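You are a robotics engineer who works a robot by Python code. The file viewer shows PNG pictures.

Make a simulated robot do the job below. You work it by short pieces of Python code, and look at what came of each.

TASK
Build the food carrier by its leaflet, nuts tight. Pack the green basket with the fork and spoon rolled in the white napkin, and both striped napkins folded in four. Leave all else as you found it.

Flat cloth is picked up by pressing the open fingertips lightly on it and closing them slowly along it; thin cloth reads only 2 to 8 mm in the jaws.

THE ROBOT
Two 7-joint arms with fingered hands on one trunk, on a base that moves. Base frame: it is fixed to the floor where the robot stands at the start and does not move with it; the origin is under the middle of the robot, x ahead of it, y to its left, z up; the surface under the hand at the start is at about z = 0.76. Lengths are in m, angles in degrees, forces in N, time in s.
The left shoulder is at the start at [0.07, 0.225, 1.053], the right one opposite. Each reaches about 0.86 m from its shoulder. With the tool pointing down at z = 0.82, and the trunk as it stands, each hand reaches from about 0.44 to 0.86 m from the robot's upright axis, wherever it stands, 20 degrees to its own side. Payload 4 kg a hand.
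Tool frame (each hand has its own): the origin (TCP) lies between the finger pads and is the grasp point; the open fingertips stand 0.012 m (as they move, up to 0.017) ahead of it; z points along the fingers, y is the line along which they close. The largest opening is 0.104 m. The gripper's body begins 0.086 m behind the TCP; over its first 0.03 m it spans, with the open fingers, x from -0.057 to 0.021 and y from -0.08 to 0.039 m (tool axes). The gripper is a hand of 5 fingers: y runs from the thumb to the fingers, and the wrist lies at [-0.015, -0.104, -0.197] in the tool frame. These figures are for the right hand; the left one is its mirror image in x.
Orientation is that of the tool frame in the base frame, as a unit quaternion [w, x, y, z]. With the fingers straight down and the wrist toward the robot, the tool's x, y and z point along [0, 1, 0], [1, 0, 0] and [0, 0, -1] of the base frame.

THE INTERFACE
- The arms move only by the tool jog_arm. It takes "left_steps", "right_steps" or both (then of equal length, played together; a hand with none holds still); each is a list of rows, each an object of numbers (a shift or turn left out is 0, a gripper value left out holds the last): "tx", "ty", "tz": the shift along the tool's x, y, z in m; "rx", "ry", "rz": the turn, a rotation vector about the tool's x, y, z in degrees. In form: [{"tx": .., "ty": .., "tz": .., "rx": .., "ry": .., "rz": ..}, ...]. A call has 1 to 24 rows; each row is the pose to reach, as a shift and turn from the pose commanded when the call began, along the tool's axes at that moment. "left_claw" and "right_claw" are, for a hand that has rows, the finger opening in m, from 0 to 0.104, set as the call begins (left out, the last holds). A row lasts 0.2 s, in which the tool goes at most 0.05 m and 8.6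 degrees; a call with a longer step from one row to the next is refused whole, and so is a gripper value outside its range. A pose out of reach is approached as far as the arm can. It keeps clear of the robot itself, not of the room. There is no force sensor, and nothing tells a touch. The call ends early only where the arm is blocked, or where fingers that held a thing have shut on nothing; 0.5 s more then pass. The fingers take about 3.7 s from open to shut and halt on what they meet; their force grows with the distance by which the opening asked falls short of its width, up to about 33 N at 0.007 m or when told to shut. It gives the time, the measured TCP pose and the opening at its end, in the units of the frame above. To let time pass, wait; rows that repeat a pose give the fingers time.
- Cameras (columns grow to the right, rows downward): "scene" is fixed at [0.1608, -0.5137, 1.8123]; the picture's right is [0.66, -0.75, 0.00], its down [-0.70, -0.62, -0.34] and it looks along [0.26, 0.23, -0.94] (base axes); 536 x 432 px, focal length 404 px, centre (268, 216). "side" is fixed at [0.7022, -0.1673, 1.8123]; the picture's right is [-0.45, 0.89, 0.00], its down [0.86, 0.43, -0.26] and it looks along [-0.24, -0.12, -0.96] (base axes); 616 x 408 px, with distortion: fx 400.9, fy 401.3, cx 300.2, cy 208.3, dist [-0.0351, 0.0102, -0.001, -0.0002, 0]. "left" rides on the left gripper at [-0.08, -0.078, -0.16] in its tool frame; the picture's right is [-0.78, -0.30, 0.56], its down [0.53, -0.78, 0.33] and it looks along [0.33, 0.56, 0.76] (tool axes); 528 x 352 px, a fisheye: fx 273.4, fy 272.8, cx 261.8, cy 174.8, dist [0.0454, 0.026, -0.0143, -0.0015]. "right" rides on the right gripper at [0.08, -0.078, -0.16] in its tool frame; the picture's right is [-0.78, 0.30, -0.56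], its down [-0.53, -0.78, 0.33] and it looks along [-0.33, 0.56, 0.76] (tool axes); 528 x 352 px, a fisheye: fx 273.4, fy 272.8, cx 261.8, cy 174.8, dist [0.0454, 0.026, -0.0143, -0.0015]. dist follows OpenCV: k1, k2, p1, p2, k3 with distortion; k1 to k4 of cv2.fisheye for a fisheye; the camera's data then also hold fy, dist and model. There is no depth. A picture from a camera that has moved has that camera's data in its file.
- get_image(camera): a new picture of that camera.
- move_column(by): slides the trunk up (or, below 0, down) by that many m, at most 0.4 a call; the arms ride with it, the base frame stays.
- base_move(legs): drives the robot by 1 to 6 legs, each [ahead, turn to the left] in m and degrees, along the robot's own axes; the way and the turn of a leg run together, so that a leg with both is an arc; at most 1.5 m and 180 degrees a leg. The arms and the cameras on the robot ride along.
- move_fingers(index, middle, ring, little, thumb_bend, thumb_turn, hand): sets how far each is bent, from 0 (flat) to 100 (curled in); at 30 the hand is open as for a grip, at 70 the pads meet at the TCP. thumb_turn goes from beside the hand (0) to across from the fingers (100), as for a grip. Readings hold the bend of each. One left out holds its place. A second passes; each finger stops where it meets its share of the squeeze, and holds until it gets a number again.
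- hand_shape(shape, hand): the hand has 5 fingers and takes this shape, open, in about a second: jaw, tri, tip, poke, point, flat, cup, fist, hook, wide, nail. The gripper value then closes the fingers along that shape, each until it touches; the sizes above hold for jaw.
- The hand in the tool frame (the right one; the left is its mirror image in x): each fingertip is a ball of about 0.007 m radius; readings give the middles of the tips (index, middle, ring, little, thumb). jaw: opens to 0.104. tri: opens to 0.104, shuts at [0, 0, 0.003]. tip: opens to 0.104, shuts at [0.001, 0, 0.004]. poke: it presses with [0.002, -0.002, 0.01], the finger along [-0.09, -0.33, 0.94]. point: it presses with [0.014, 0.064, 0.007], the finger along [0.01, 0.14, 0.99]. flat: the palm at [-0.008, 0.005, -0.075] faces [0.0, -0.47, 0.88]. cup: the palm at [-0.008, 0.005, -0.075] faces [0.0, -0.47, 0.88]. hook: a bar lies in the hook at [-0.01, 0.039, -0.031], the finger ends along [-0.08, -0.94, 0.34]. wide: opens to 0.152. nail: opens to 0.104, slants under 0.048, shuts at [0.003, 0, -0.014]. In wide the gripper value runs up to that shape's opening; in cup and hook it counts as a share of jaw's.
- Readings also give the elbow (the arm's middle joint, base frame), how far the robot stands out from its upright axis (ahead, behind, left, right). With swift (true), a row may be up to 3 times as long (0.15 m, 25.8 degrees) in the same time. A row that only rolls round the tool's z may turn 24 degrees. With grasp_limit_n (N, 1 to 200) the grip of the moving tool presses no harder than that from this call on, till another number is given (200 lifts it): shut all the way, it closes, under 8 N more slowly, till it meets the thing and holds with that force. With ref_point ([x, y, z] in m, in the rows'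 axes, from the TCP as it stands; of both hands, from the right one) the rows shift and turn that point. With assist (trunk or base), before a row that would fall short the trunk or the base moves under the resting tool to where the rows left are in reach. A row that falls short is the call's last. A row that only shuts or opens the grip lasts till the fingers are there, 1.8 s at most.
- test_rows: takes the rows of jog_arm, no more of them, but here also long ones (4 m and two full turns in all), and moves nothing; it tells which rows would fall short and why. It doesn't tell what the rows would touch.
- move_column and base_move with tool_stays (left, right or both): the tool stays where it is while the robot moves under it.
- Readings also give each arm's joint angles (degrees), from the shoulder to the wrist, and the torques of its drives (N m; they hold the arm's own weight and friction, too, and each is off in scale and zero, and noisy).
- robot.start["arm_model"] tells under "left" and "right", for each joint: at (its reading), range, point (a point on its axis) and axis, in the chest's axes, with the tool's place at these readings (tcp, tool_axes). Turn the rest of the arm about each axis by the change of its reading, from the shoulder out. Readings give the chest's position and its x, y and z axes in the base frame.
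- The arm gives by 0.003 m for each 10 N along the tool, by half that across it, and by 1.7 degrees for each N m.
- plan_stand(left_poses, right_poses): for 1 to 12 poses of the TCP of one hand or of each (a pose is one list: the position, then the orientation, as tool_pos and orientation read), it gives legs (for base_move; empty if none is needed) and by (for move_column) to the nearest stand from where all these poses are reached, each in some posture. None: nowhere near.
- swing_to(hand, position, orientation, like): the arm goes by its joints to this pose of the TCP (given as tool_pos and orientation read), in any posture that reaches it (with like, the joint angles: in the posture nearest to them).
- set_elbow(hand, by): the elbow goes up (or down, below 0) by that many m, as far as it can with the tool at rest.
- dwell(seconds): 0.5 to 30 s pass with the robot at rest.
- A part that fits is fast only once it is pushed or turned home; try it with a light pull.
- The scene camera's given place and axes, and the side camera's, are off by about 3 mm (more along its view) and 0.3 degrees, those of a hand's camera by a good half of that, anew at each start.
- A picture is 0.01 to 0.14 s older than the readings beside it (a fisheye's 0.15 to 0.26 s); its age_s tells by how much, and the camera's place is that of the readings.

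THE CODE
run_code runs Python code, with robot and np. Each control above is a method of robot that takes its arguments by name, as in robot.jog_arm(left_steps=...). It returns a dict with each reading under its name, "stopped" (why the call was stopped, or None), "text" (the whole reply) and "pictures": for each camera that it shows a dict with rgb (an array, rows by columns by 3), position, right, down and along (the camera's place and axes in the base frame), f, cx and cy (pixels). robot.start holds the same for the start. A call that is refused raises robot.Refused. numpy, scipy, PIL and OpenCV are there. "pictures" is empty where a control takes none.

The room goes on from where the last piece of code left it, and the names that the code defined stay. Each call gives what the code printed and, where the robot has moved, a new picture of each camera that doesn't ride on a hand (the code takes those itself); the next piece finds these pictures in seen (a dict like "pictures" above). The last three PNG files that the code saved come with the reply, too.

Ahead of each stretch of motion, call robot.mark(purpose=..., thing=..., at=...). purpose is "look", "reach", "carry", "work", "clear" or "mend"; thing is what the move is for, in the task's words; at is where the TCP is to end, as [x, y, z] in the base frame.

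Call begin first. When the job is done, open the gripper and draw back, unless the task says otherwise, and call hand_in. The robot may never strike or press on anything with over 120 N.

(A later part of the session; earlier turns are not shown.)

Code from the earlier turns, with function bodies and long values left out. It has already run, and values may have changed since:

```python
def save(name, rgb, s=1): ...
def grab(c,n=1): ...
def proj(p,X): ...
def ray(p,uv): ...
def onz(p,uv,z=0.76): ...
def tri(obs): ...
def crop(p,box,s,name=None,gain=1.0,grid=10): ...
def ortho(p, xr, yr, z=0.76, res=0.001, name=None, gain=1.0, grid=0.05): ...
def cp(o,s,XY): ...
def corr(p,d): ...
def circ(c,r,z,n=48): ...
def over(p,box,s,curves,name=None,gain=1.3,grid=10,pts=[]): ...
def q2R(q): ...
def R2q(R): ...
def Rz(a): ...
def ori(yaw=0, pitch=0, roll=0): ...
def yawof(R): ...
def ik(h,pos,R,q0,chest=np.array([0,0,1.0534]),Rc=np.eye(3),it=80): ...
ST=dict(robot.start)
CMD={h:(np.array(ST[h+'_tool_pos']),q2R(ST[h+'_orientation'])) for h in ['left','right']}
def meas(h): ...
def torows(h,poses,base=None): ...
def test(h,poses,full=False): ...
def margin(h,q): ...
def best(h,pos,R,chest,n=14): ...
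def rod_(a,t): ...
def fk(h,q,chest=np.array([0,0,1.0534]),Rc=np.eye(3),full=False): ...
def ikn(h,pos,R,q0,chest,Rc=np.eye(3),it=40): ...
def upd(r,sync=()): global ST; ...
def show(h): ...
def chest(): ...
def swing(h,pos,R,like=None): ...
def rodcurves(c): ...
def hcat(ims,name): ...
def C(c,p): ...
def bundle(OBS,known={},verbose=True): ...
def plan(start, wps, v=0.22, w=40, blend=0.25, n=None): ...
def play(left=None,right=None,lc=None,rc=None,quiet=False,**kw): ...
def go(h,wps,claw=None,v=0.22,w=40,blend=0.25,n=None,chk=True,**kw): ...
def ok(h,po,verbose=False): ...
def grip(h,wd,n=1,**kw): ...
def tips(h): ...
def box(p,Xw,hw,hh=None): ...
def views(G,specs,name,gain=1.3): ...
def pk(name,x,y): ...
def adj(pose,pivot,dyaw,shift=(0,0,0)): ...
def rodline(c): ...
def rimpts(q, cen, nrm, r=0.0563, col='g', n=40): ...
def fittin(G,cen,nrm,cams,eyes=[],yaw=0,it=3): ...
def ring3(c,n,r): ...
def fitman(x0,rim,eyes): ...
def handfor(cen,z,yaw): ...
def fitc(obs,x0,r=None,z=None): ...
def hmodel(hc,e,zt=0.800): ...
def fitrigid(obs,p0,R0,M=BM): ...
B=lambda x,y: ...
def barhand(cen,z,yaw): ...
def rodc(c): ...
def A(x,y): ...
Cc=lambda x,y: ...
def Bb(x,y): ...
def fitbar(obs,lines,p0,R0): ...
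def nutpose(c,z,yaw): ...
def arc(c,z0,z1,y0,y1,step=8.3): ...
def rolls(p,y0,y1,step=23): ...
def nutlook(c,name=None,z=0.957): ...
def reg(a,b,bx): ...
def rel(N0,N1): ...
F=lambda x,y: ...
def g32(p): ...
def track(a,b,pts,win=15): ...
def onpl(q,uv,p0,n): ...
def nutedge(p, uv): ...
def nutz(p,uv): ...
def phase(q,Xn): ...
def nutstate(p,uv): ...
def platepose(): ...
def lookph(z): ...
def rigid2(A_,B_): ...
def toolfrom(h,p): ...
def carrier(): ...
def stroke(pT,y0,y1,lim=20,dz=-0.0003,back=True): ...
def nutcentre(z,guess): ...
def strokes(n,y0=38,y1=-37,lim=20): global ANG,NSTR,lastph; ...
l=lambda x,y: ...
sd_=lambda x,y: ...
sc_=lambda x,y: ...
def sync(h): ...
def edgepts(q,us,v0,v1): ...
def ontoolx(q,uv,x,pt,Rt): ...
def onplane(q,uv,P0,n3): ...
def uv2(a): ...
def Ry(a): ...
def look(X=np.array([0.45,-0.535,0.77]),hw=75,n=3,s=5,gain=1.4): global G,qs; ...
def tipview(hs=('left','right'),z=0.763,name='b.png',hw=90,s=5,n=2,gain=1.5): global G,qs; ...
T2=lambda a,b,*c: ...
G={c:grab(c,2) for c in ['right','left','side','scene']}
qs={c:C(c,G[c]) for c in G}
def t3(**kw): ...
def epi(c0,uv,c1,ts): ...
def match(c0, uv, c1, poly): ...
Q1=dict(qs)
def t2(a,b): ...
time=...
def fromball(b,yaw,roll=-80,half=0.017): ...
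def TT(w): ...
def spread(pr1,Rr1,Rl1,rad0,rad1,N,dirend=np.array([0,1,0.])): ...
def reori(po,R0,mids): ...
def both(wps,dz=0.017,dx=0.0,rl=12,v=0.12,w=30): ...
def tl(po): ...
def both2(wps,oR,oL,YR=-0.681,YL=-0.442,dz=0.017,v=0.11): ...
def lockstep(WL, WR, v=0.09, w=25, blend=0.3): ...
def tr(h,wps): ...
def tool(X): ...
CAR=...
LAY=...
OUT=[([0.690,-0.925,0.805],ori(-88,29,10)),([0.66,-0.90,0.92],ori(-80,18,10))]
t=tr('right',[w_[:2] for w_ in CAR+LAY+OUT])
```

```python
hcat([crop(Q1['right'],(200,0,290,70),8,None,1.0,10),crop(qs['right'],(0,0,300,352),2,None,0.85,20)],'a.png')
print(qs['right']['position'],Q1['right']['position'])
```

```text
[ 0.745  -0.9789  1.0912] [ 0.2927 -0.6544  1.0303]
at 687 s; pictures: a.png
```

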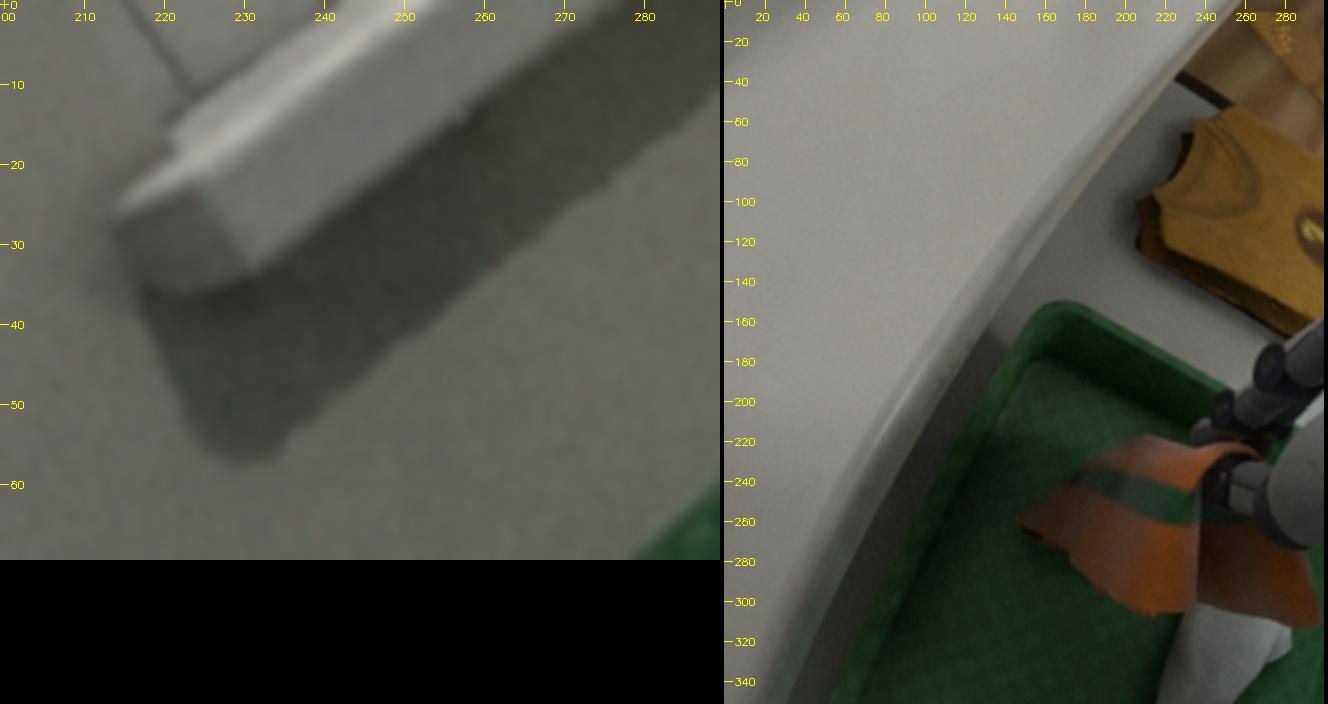

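```python
q=qs['right']; rs=np.array([ray(q,uv) for uv in [(33,350),(75,262),(130,165),(200,68),(260,0)]]); n_=np.linalg.svd(rs)[2][-1]
for uv in [(231,33),(250,19),(276,0)]: print('bottom',np.round(onplane(Q1['right'],uv,q['position'],n_),3))
rs=np.array([ray(q,uv) for uv in [(18,345),(55,262),(120,152),(190,58),(245,0)]]); n2=np.linalg.svd(rs)[2][-1]
for uv in [(224,22),(238,11),(252,0)]: print('top',np.round(onplane(Q1['right'],uv,q['position'],n2),3))
CAMR=np.array([0.08,-0.078,-0.16])
for P_,o in [([0.70,-0.875,0.945],(-95,-22,5)),([0.70,-0.83,0.895],(-95,-20,5)),([0.697,-0.89,0.85],(-95,-30,6)),([0.695,-0.92,0.79],(-95,-38,6)),([0.695,-0.92,0.79],(-92,-38,8)),([0.692,-0.965,0.81],(-92,-38,8))]:
    print(P_,o,np.round(P_+ori(*o)@CAMR,3))
```

```text
bottom [ 0.772 -0.897  0.951]
bottom [ 0.769 -0.947  0.95 ]
bottom [ 0.765 -1.021  0.949]
top [ 0.774 -0.899  0.976]
top [ 0.772 -0.936  0.976]
top [ 0.77  -0.975  0.977]
[0.7, -0.875, 0.945] (-95, -22, 5) [ 0.766 -0.871  1.128]
[0.7, -0.83, 0.895] (-95, -20, 5) [ 0.767 -0.819  1.078]
[0.697, -0.89, 0.85] (-95, -30, 6) [ 0.758 -0.912  1.034]
[0.695, -0.92, 0.79] (-95, -38, 6) [ 0.754 -0.967  0.97 ]
[0.695, -0.92, 0.79] (-92, -38, 8) [ 0.75  -0.965  0.972]
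[0.692, -0.965, 0.81] (-92, -38, 8) [ 0.747 -1.01   0.992]
at 687 s; pictures: none, as the robot has not moved
```

```python
CAR=[([0.668,-1.015,0.965],ori(-50,0,0)),([0.668,-1.01,0.968],ori(20,-4,-6)),([0.668,-1.035,0.935],ori(85,-24,-11))]
LAY=[([0.668,-1.068,0.90],ori(85,-22,-11)),([0.677,-1.025,0.872],ori(85,-28,-10)),([0.684,-0.992,0.84],ori(85,-34,-9)),([0.689,-0.974,0.808],ori(85,-38,-8)),([0.690,-0.969,0.792],ori(85,-40,-8))]
OUT=[([0.692,-0.925,0.81],ori(85,-38,-8)),([0.66,-0.90,0.92],ori(75,-15,-10))]
t=tr('right',[w_[:2] for w_ in CAR+LAY+OUT]); print(t)
HP=np.array([[-0.058,0.0,-0.10],[-0.058,0.03,-0.075],[-0.05,-0.05,-0.13],[-0.06,-0.104,-0.197],[0.1,-0.085,-0.17]])
for w_ in CAR+LAY+OUT:
    X=np.array(w_[0])+HP@w_[1].T; i=X[:,0].argmax(); print(np.round(X[i],3),end=' ')
if t.startswith('every'):
    robot.mark(purpose='carry',thing='orange striped napkin',at=[0.690,-0.969,0.792])
    go('right',CAR,v=0.15,w=40,blend=0.4); print(np.round(np.array(ST['right_fingertips'])[[0,1,4]],4))
    time.sleep(0.7)
    look(np.array([0.66,-0.98,0.85]),80,1,6)
    views(G,[('side',np.array([0.66,-0.98,0.85]),85,6)],'b.png',gain=1.8)
```

```text
right hand would fall short: row 6, 7, 8, 9, 10, 11, 12, 13 (row 6: joint 3, 7 at its end (1 is at the shoulder); short by 0.007 m and 101.0 degrees; another posture of the arm reaches the last pose; with assist the robot looks fo
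[ 0.69  -0.886  1.135] [ 0.718 -1.045  1.046] [ 0.716 -0.977  1.   ] [ 0.716 -1.012  0.967] [ 0.727 -0.963  0.932] [ 0.736 -0.925  0.892] [ 0.742 -0.904  0.854] [ 0.743 -0.897  0.836] [ 0.745 -0.855  0.856] [ 0.716 -0.862  0.993]
at 687 s; pictures: scene, side
```

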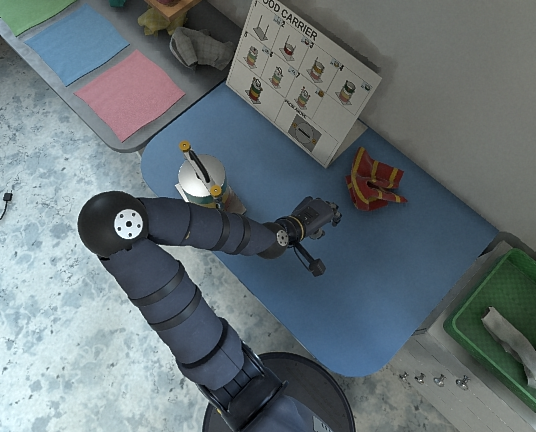

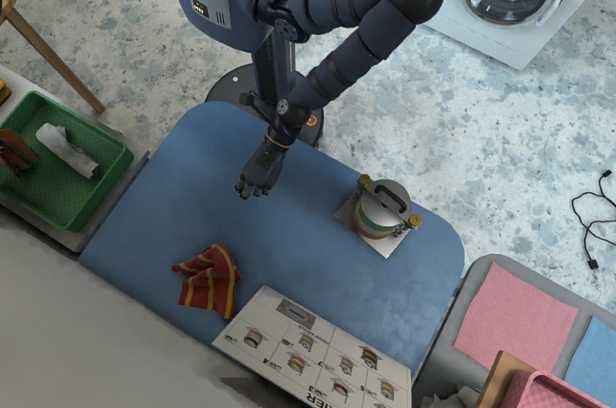

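```python
def sh_(L,d): return [(w_[0],Rz(d)@w_[1]) for w_ in L]
t=tr('right',CAR[:2]+sh_(CAR[2:]+LAY+OUT,-14)); print(t)
```

```text
every row is in reach
at 687 s; pictures: scene, side
```

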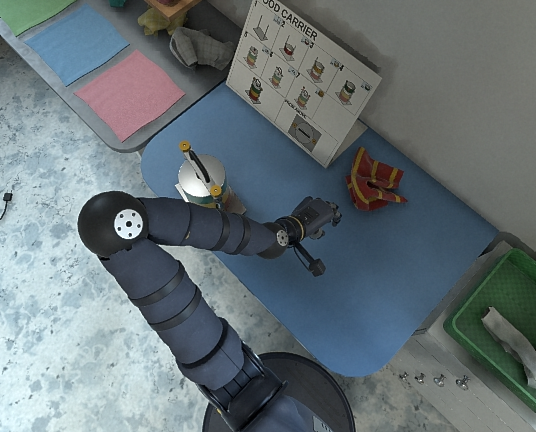

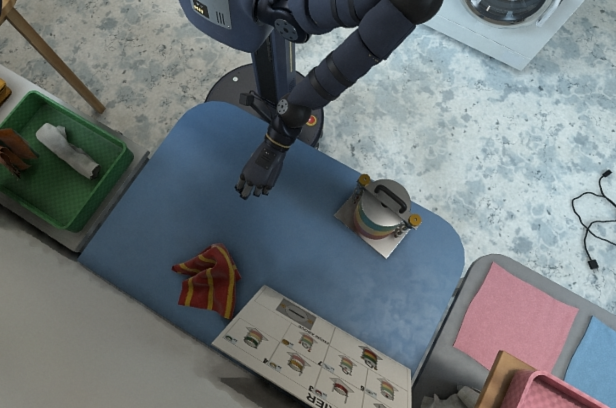

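```python
robot.mark(purpose='carry',thing='orange striped napkin',at=[0.690,-0.969,0.792])
go('right',CAR,v=0.15,w=40,blend=0.4,n=26,chk=False); print(np.round(np.array(ST['right_fingertips'])[[0,1,4]],4))
print(tr('right',LAY+OUT))
time.sleep(0.7)
look(np.array([0.66,-0.98,0.85]),80,1,6)
views(G,[('side',np.array([0.66,-0.98,0.85]),85,6)],'b.png',gain=1.8)
```

```text
right t=692.8 [ 0.6685 -1.0349  0.9341] yaw 85.1 z [ 0.152 -0.414 -0.897] err mm [ 0.5  0.1 -0.9] deg [-0.   0.2  0. ] w 0.0 q [104, 31, -100, 49, 111, -83, -78] stop None
[[ 0.0094  0.0001  0.0042]
 [-0.0076  0.0006  0.0045]
 [ 0.0001 -0.0109  0.0039]]
every row is in reach
b.png [('scene', (376, 254, 536, 414), 6, 0), ('side', (0, 76, 160, 236), 6, 964)]
b.png [('side', (0, 71, 170, 241), 6, 0)]
at 694 s; pictures: scene, side, a.png, b.png
```

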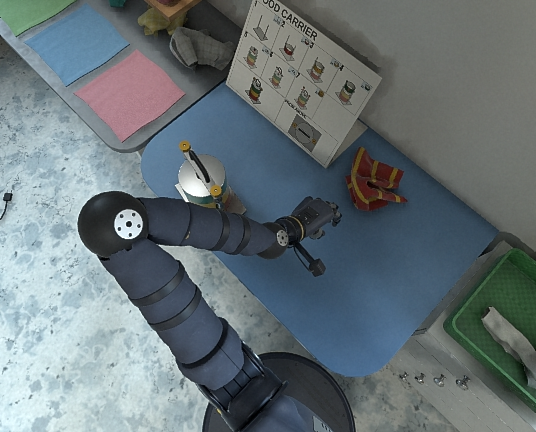

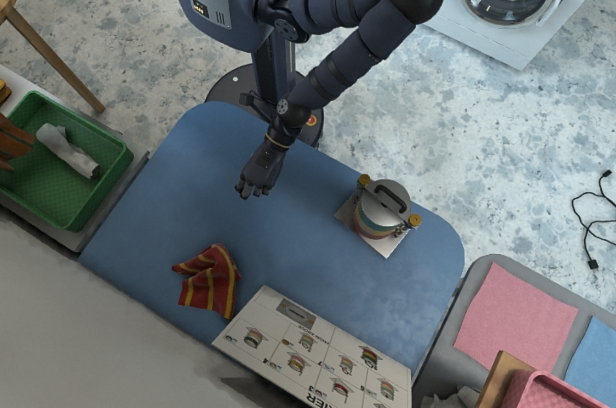

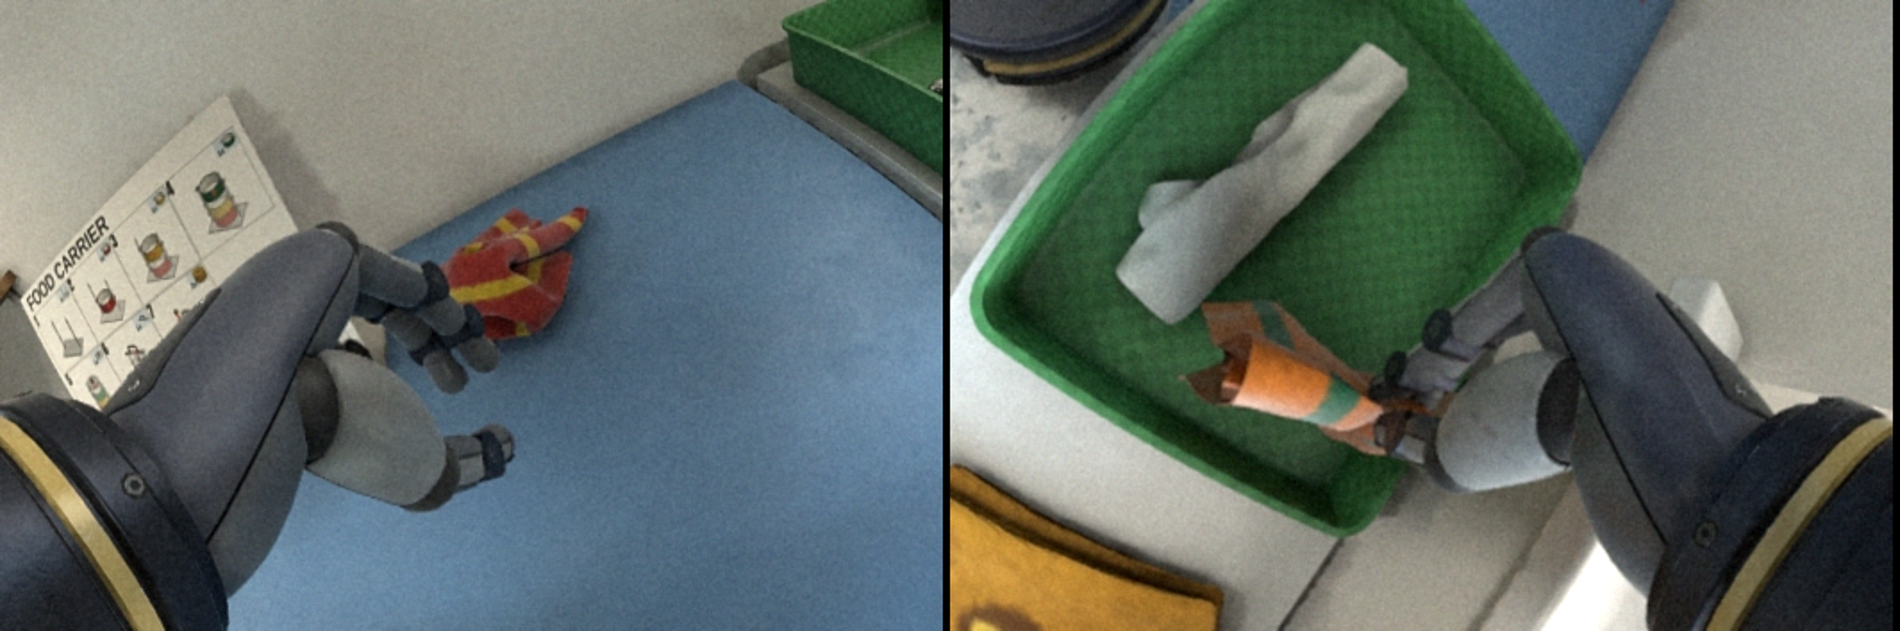

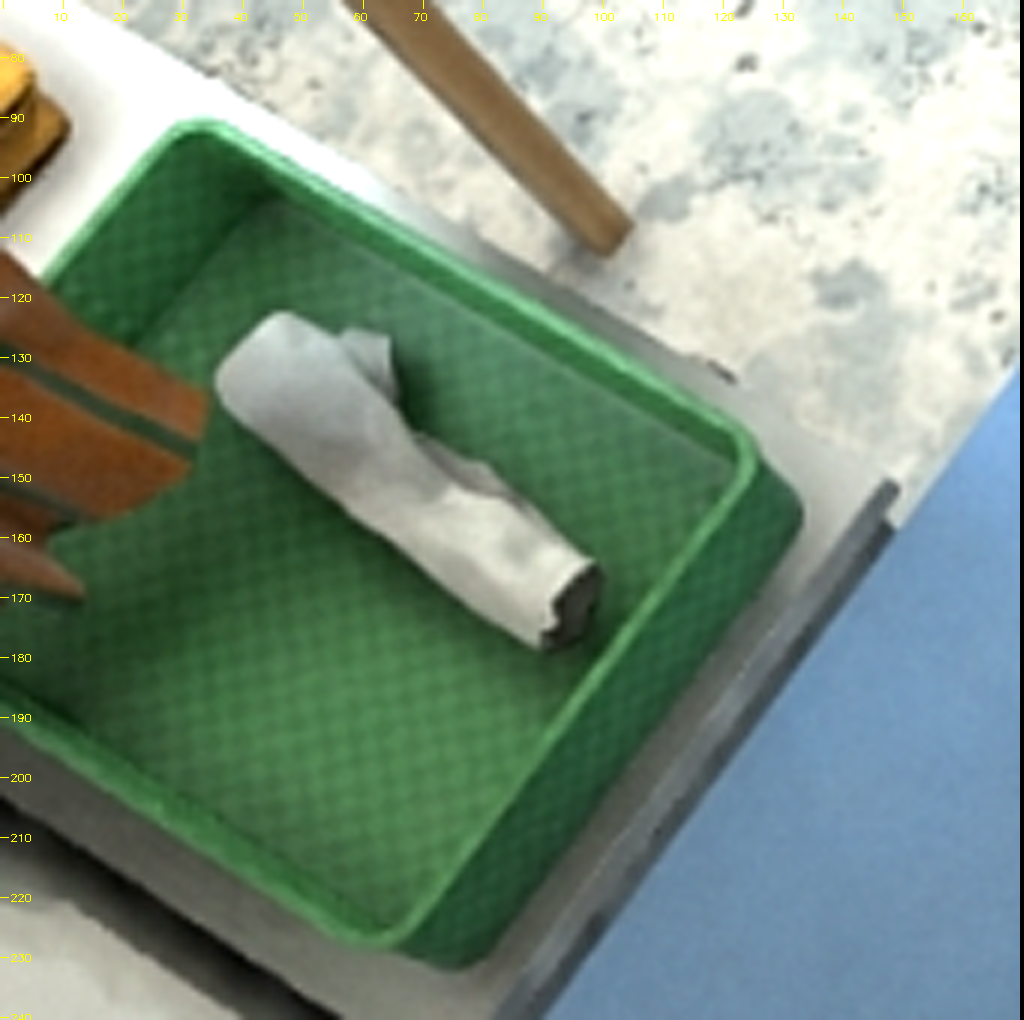

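```python
look(np.array([0.66,-0.98,0.85]),80,4,6)
p,R=meas('right')
hcat([crop(qs['right'],(115,155,300,280),6,None,2.0,10),crop(qs['side'],(0,105,55,180),11,None,2.2,10)],'b.png')
for nm,a,b in [('open bottom f',(141,170),(35,138)),('stripe',(172,169),(32,146)),('thumb half bottom',(128,211),(22,131))]:
    print(nm,t3(right=a,side=b))
for uv in [(13,169),(8,160),(15,157)]:
    print(uv,[(np.round(X,3).tolist(),np.round(proj(qs['right'],X)[0]).tolist()) for X in [onz(qs['side'],uv,z) for z in (0.79,0.82,0.86,0.92)]])
```

```text
b.png [('scene', (376, 254, 536, 414), 6, 0), ('side', (0, 76, 160, 236), 6, 964)]
open bottom f ([0.602, -1.045, 0.788], [0.1, 0.04])
stripe ([0.628, -1.026, 0.803], [0.56, 0.24])
thumb half bottom ([0.607, -1.089, 0.795], [4.89, 2.05])
(13, 169) [([0.706, -1.043, 0.79], [215.0, 212.0]), ([0.706, -1.017, 0.82], [236.0, 199.0]), ([0.706, -0.983, 0.86], [270.0, 177.0]), ([0.706, -0.931, 0.92], [332.0, 137.0])]
(8, 160) [([0.691, -1.072, 0.79], [193.0, 227.0]), ([0.691, -1.045, 0.82], [214.0, 214.0]), ([0.692, -1.01, 0.86], [247.0, 193.0]), ([0.692, -0.957, 0.92], [311.0, 152.0])]
(15, 157) [([0.675, -1.06, 0.79], [188.0, 212.0]), ([0.676, -1.033, 0.82], [208.0, 199.0]), ([0.677, -0.998, 0.86], [241.0, 176.0]), ([0.678, -0.946, 0.92], [307.0, 132.0])]
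at 694 s; pictures: a.png, b.png
```

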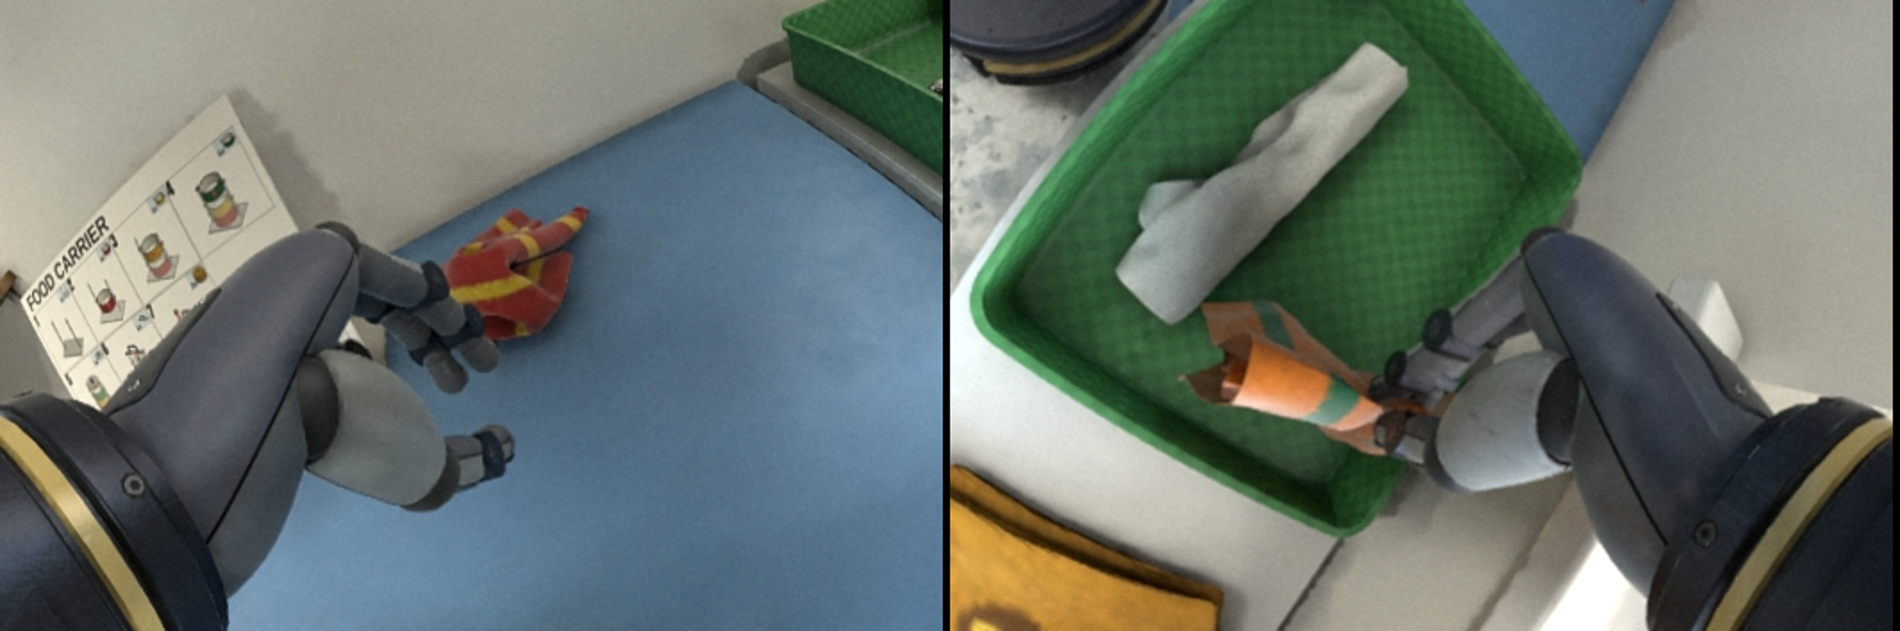

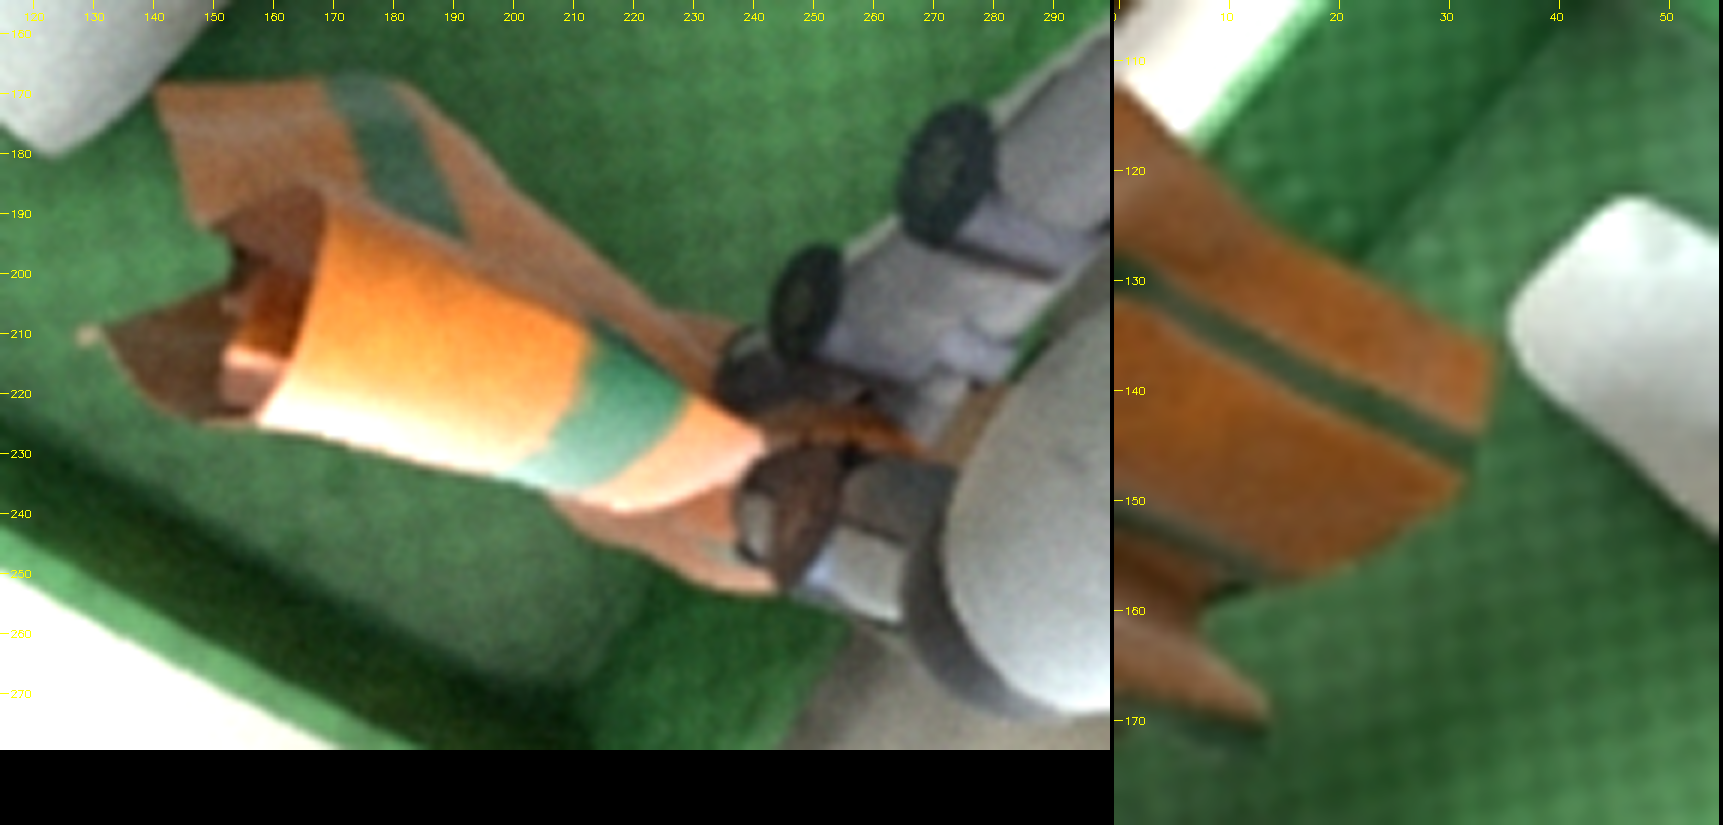

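```python
for o in [(85,-11,-7),(85,-12,-9),(80,-14,-9),(85,-16,-9)]:
    wp=[([0.682,-1.05,0.922],ori(*o))]
    if ok('right',plan(CMD['right'],wp)):
        print(o); go('right',wp,v=0.05,w=15); break
time.sleep(0.7)
look(np.array([0.66,-0.98,0.85]),80,3,6)
hcat([crop(qs['right'],(115,155,300,300),6,None,2.0,10),crop(qs['side'],(0,105,55,180),11,None,2.2,10)],'b.png')
```

```text
(85, -11, -7)
right t=695.9 [ 0.6827 -1.0497  0.9214] yaw 85.0 z [ 0.104 -0.205 -0.973] err mm [ 0.7  0.3 -0.6] deg [-0.3  0.1  0. ] w 0.0 q [98, 24, -94, 23, 119, -91, -92] stop None
b.png [('scene', (376, 254, 536, 414), 6, 0), ('side', (0, 76, 160, 236), 6, 964)]
at 697 s; pictures: scene, side, a.png, b.png
```

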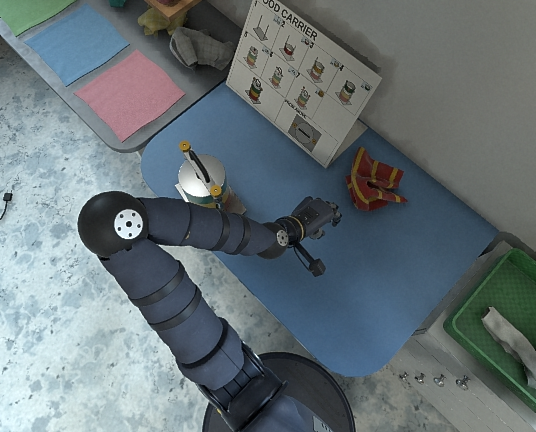

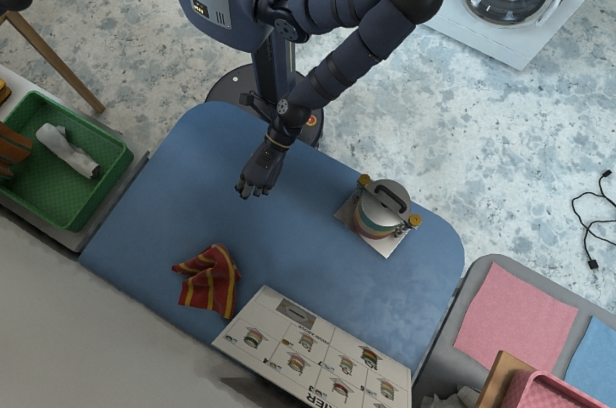

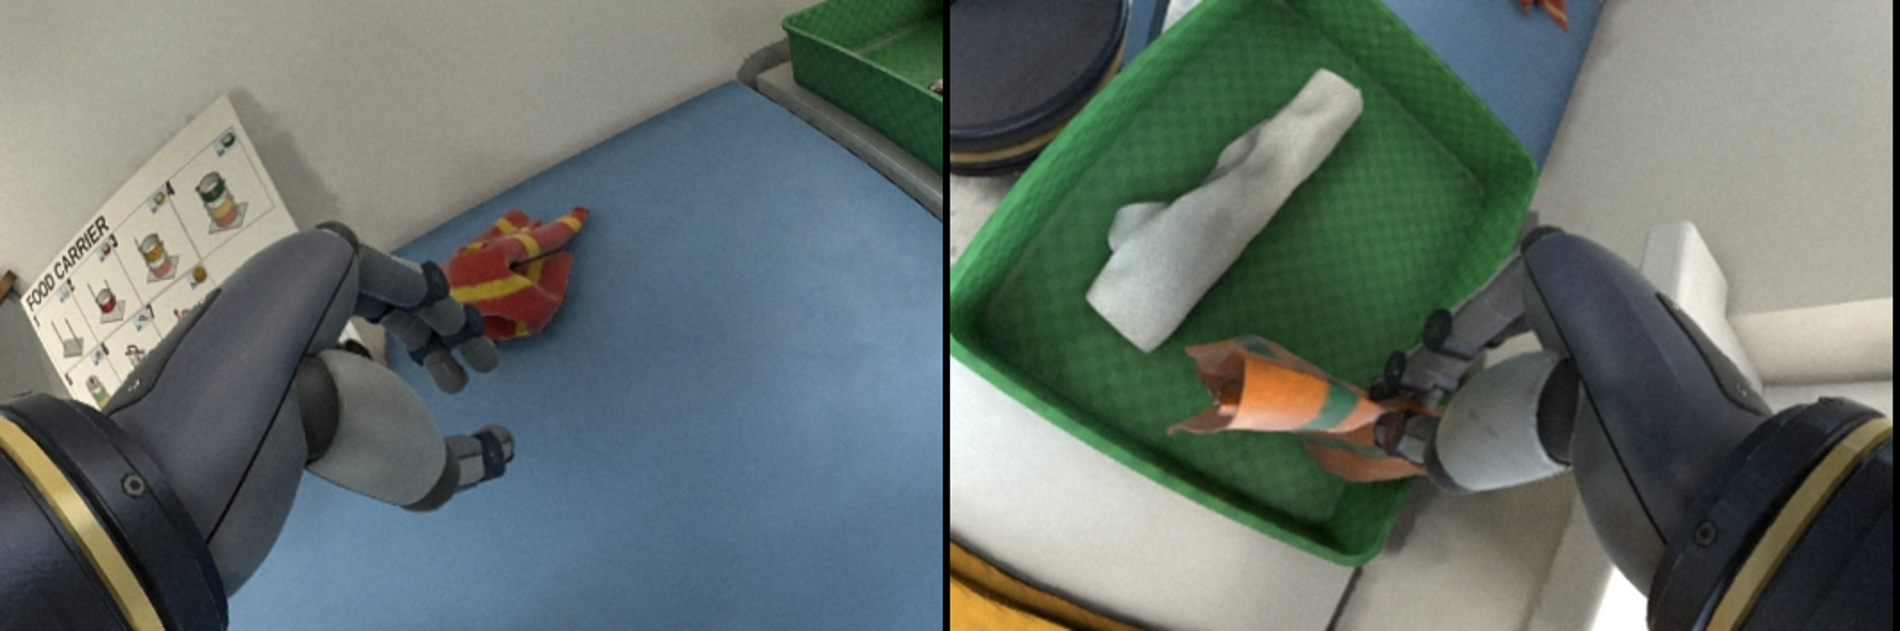

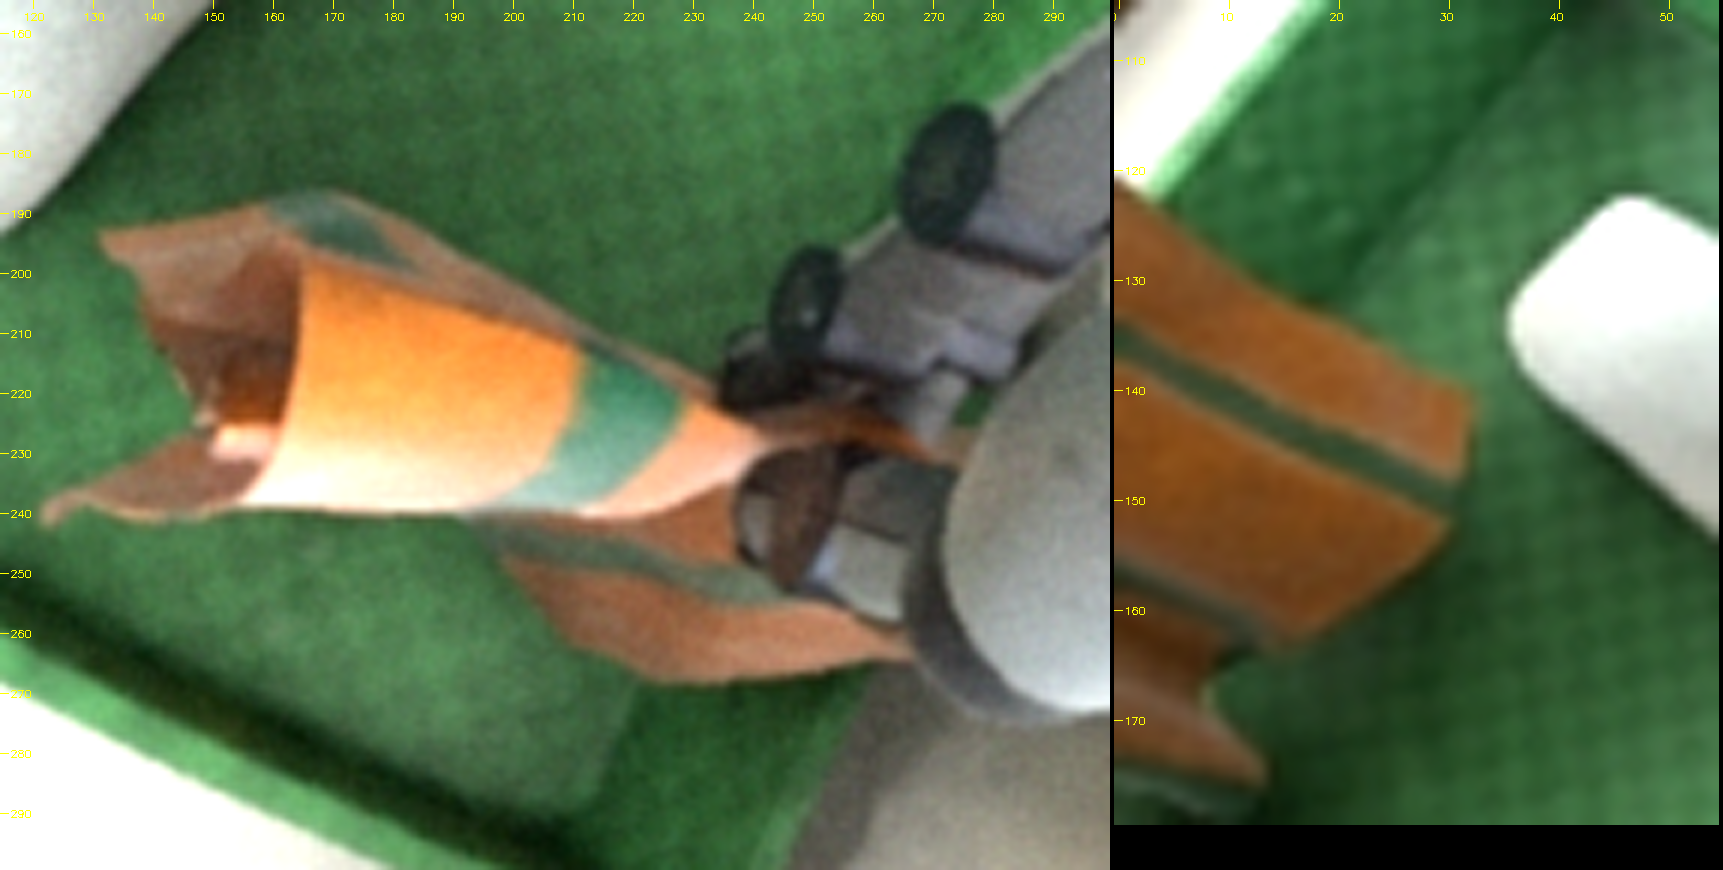

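```python
LAY=[([0.684,-1.066,0.910],ori(85,-17,-8)),([0.686,-1.028,0.876],ori(85,-26,-7)),([0.688,-0.993,0.841],ori(85,-34,-6)),([0.689,-0.973,0.811],ori(85,-39,-5)),([0.690,-0.966,0.794],ori(85,-41,-5))]
OUT=[([0.692,-0.925,0.81],ori(85,-38,-6)),([0.66,-0.90,0.92],ori(75,-15,-10))]
t=tr('right',LAY+OUT); print(t)
if t.startswith('every'):
    go('right',LAY,v=0.07,w=20,blend=0.3)
    look(np.array([0.66,-0.98,0.85]),80,3,6)
    hcat([crop(qs['right'],(60,130,320,352),4,None,2.0,10),crop(qs['side'],(0,105,80,205),9,None,2.2,10)],'b.png')
```

```text
every row is in reach
right t=700.1 [ 0.6903 -0.966   0.7933] yaw 85.2 z [ 0.034 -0.658 -0.752] err mm [ 0.3 -0.  -0.7] deg [ 0.  -0.1  0.2] w 0.0 q [91, 10, -110, 34, 102, -78, -71] stop None
b.png [('scene', (376, 254, 536, 414), 6, 0), ('side', (0, 76, 160, 236), 6, 964)]
at 700 s; pictures: scene, side, a.png, b.png
```

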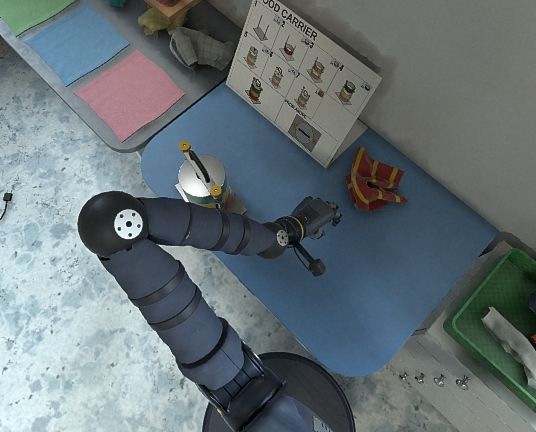

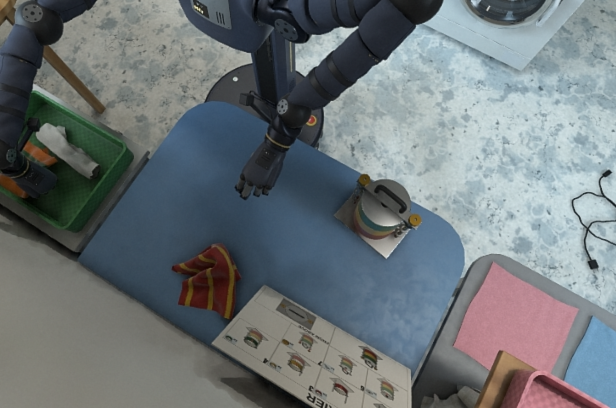

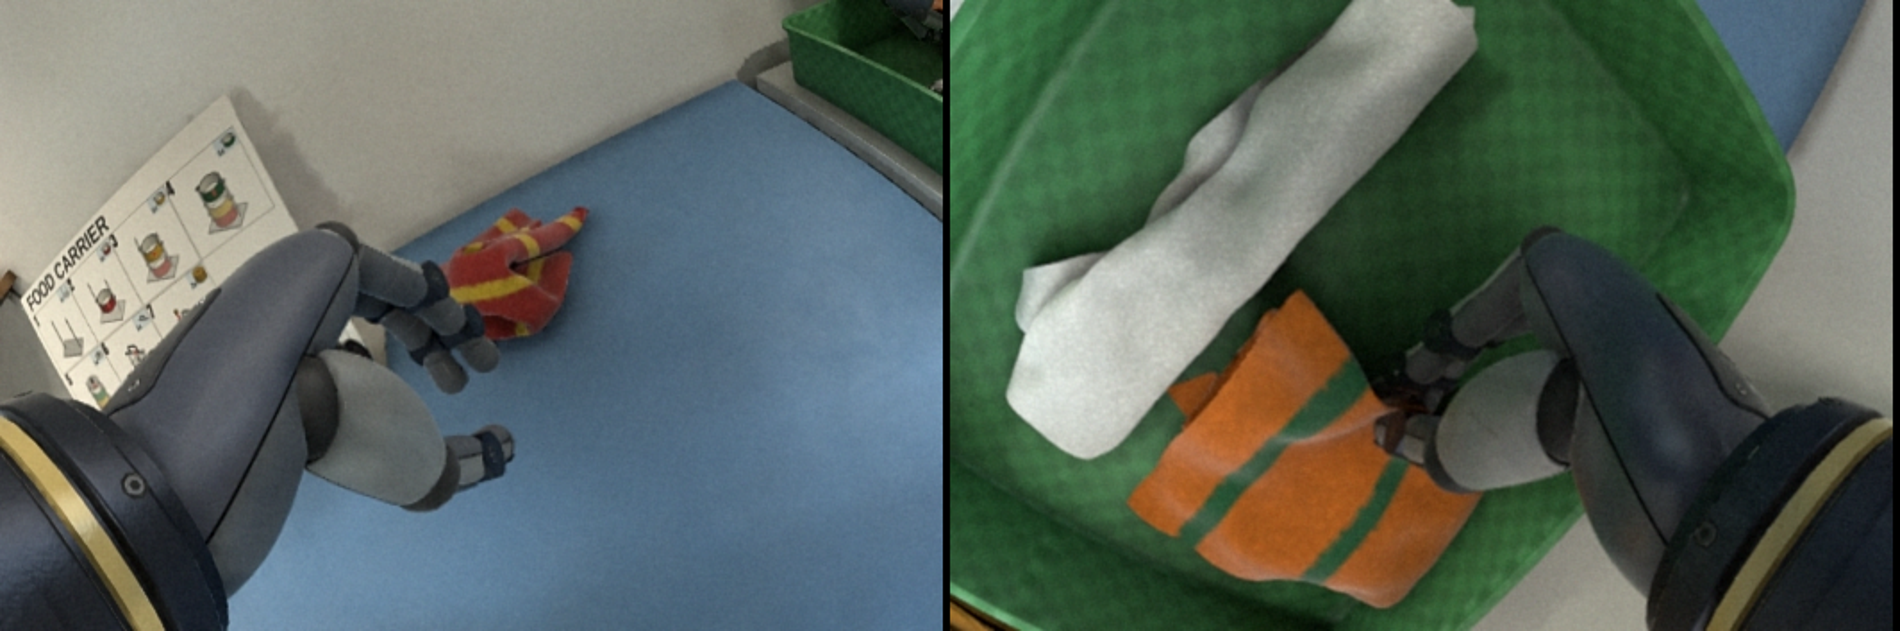

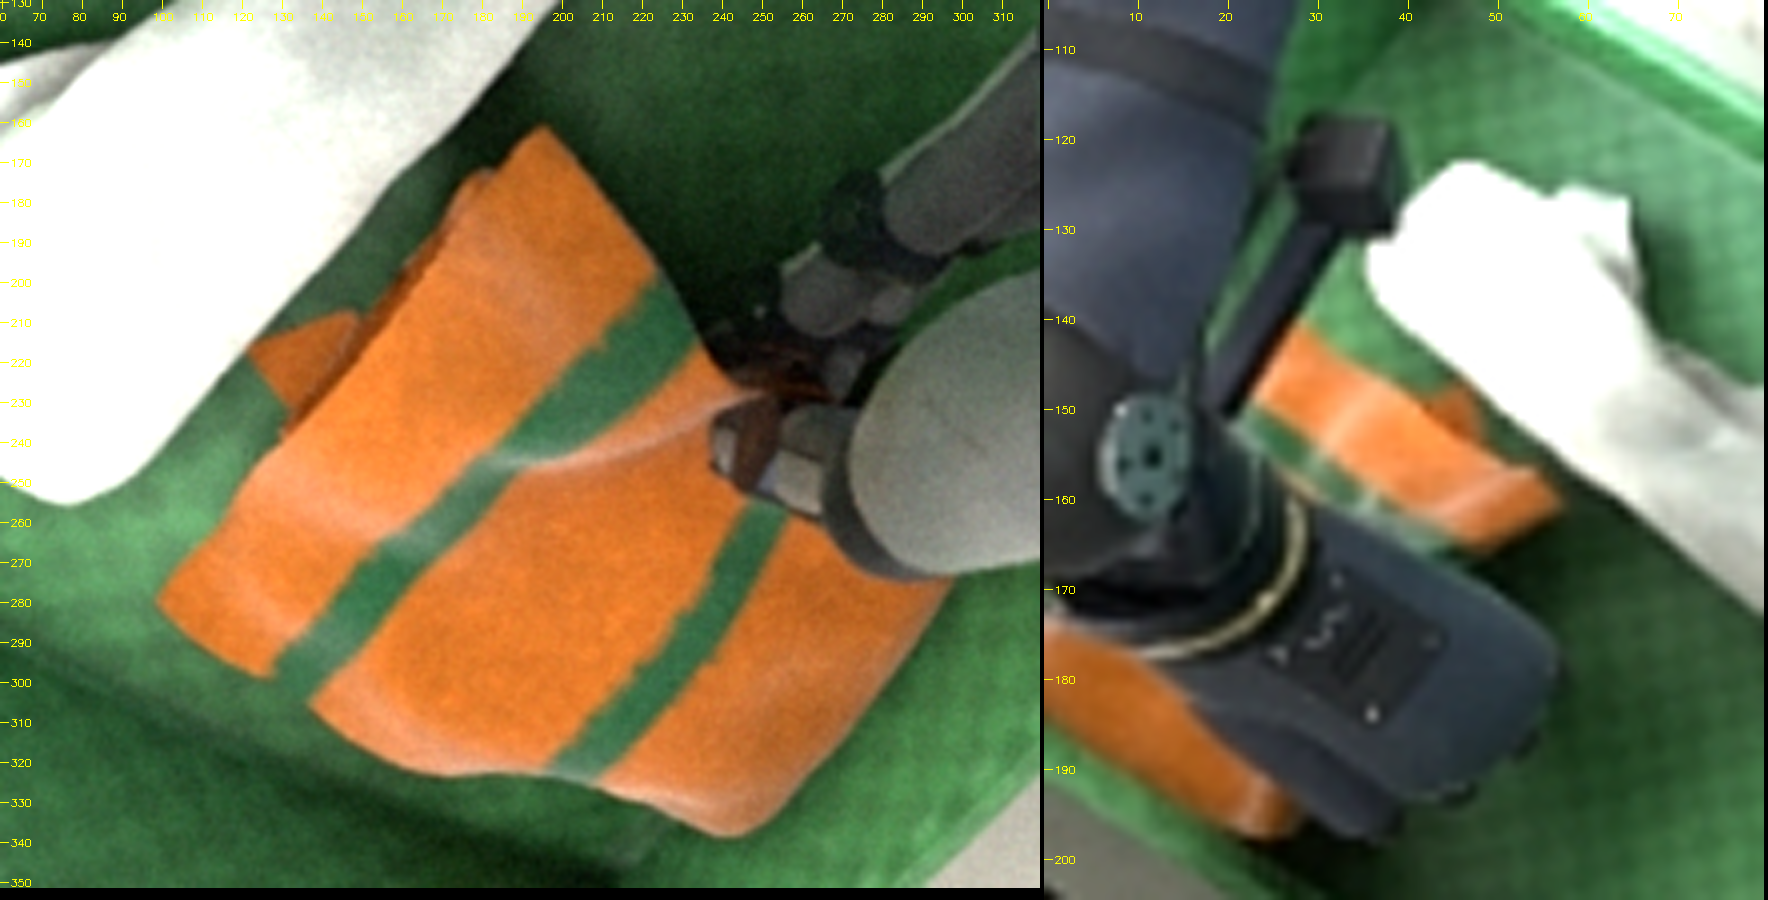

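```python
for nm,a,b in [('peek',(122,217),(46,147)),('fold open end',(195,161),(57,161)),('top end open',(98,280),(28,140)),('peek2',(148,208),(49,153))]:
    print(nm,t3(right=a,side=b),np.round(onz(qs['right'],a,0.768),3))
for uv in [(135,303),(200,324),(243,339),(297,276)]: print(uv,np.round(onz(qs['right'],uv,0.77),3),np.round(onz(qs['right'],uv,0.79),3))
hcat([ortho(qs['right'],(0.56,0.80),(-1.16,-0.90),z=0.772,res=0.0003,gain=1.4,grid=0.025),crop(qs['right'],(105,160,200,270),8,None,1.5,10)],'b.png')
```

```text
peek ([0.609, -1.02, 0.764], [0.66, 0.2]) [ 0.609 -1.019  0.768]
fold open end ([0.631, -0.949, 0.786], [0.03, 0.01]) [ 0.635 -0.952  0.768]
top end open ([0.615, -1.076, 0.774], [3.49, 1.19]) [ 0.615 -1.085  0.768]
peek2 ([0.622, -1.002, 0.765], [2.74, 0.81]) [ 0.623 -1.002  0.768]
(135, 303) [ 0.653 -1.091  0.77 ] [ 0.648 -1.072  0.79 ]
(200, 324) [ 0.719 -1.089  0.77 ] [ 0.706 -1.07   0.79 ]
(243, 339) [ 0.773 -1.092  0.77 ] [ 0.755 -1.074  0.79 ]
(297, 276) [ 0.773 -0.999  0.77 ] [ 0.755 -0.99   0.79 ]
at 700 s; pictures: b.png
```

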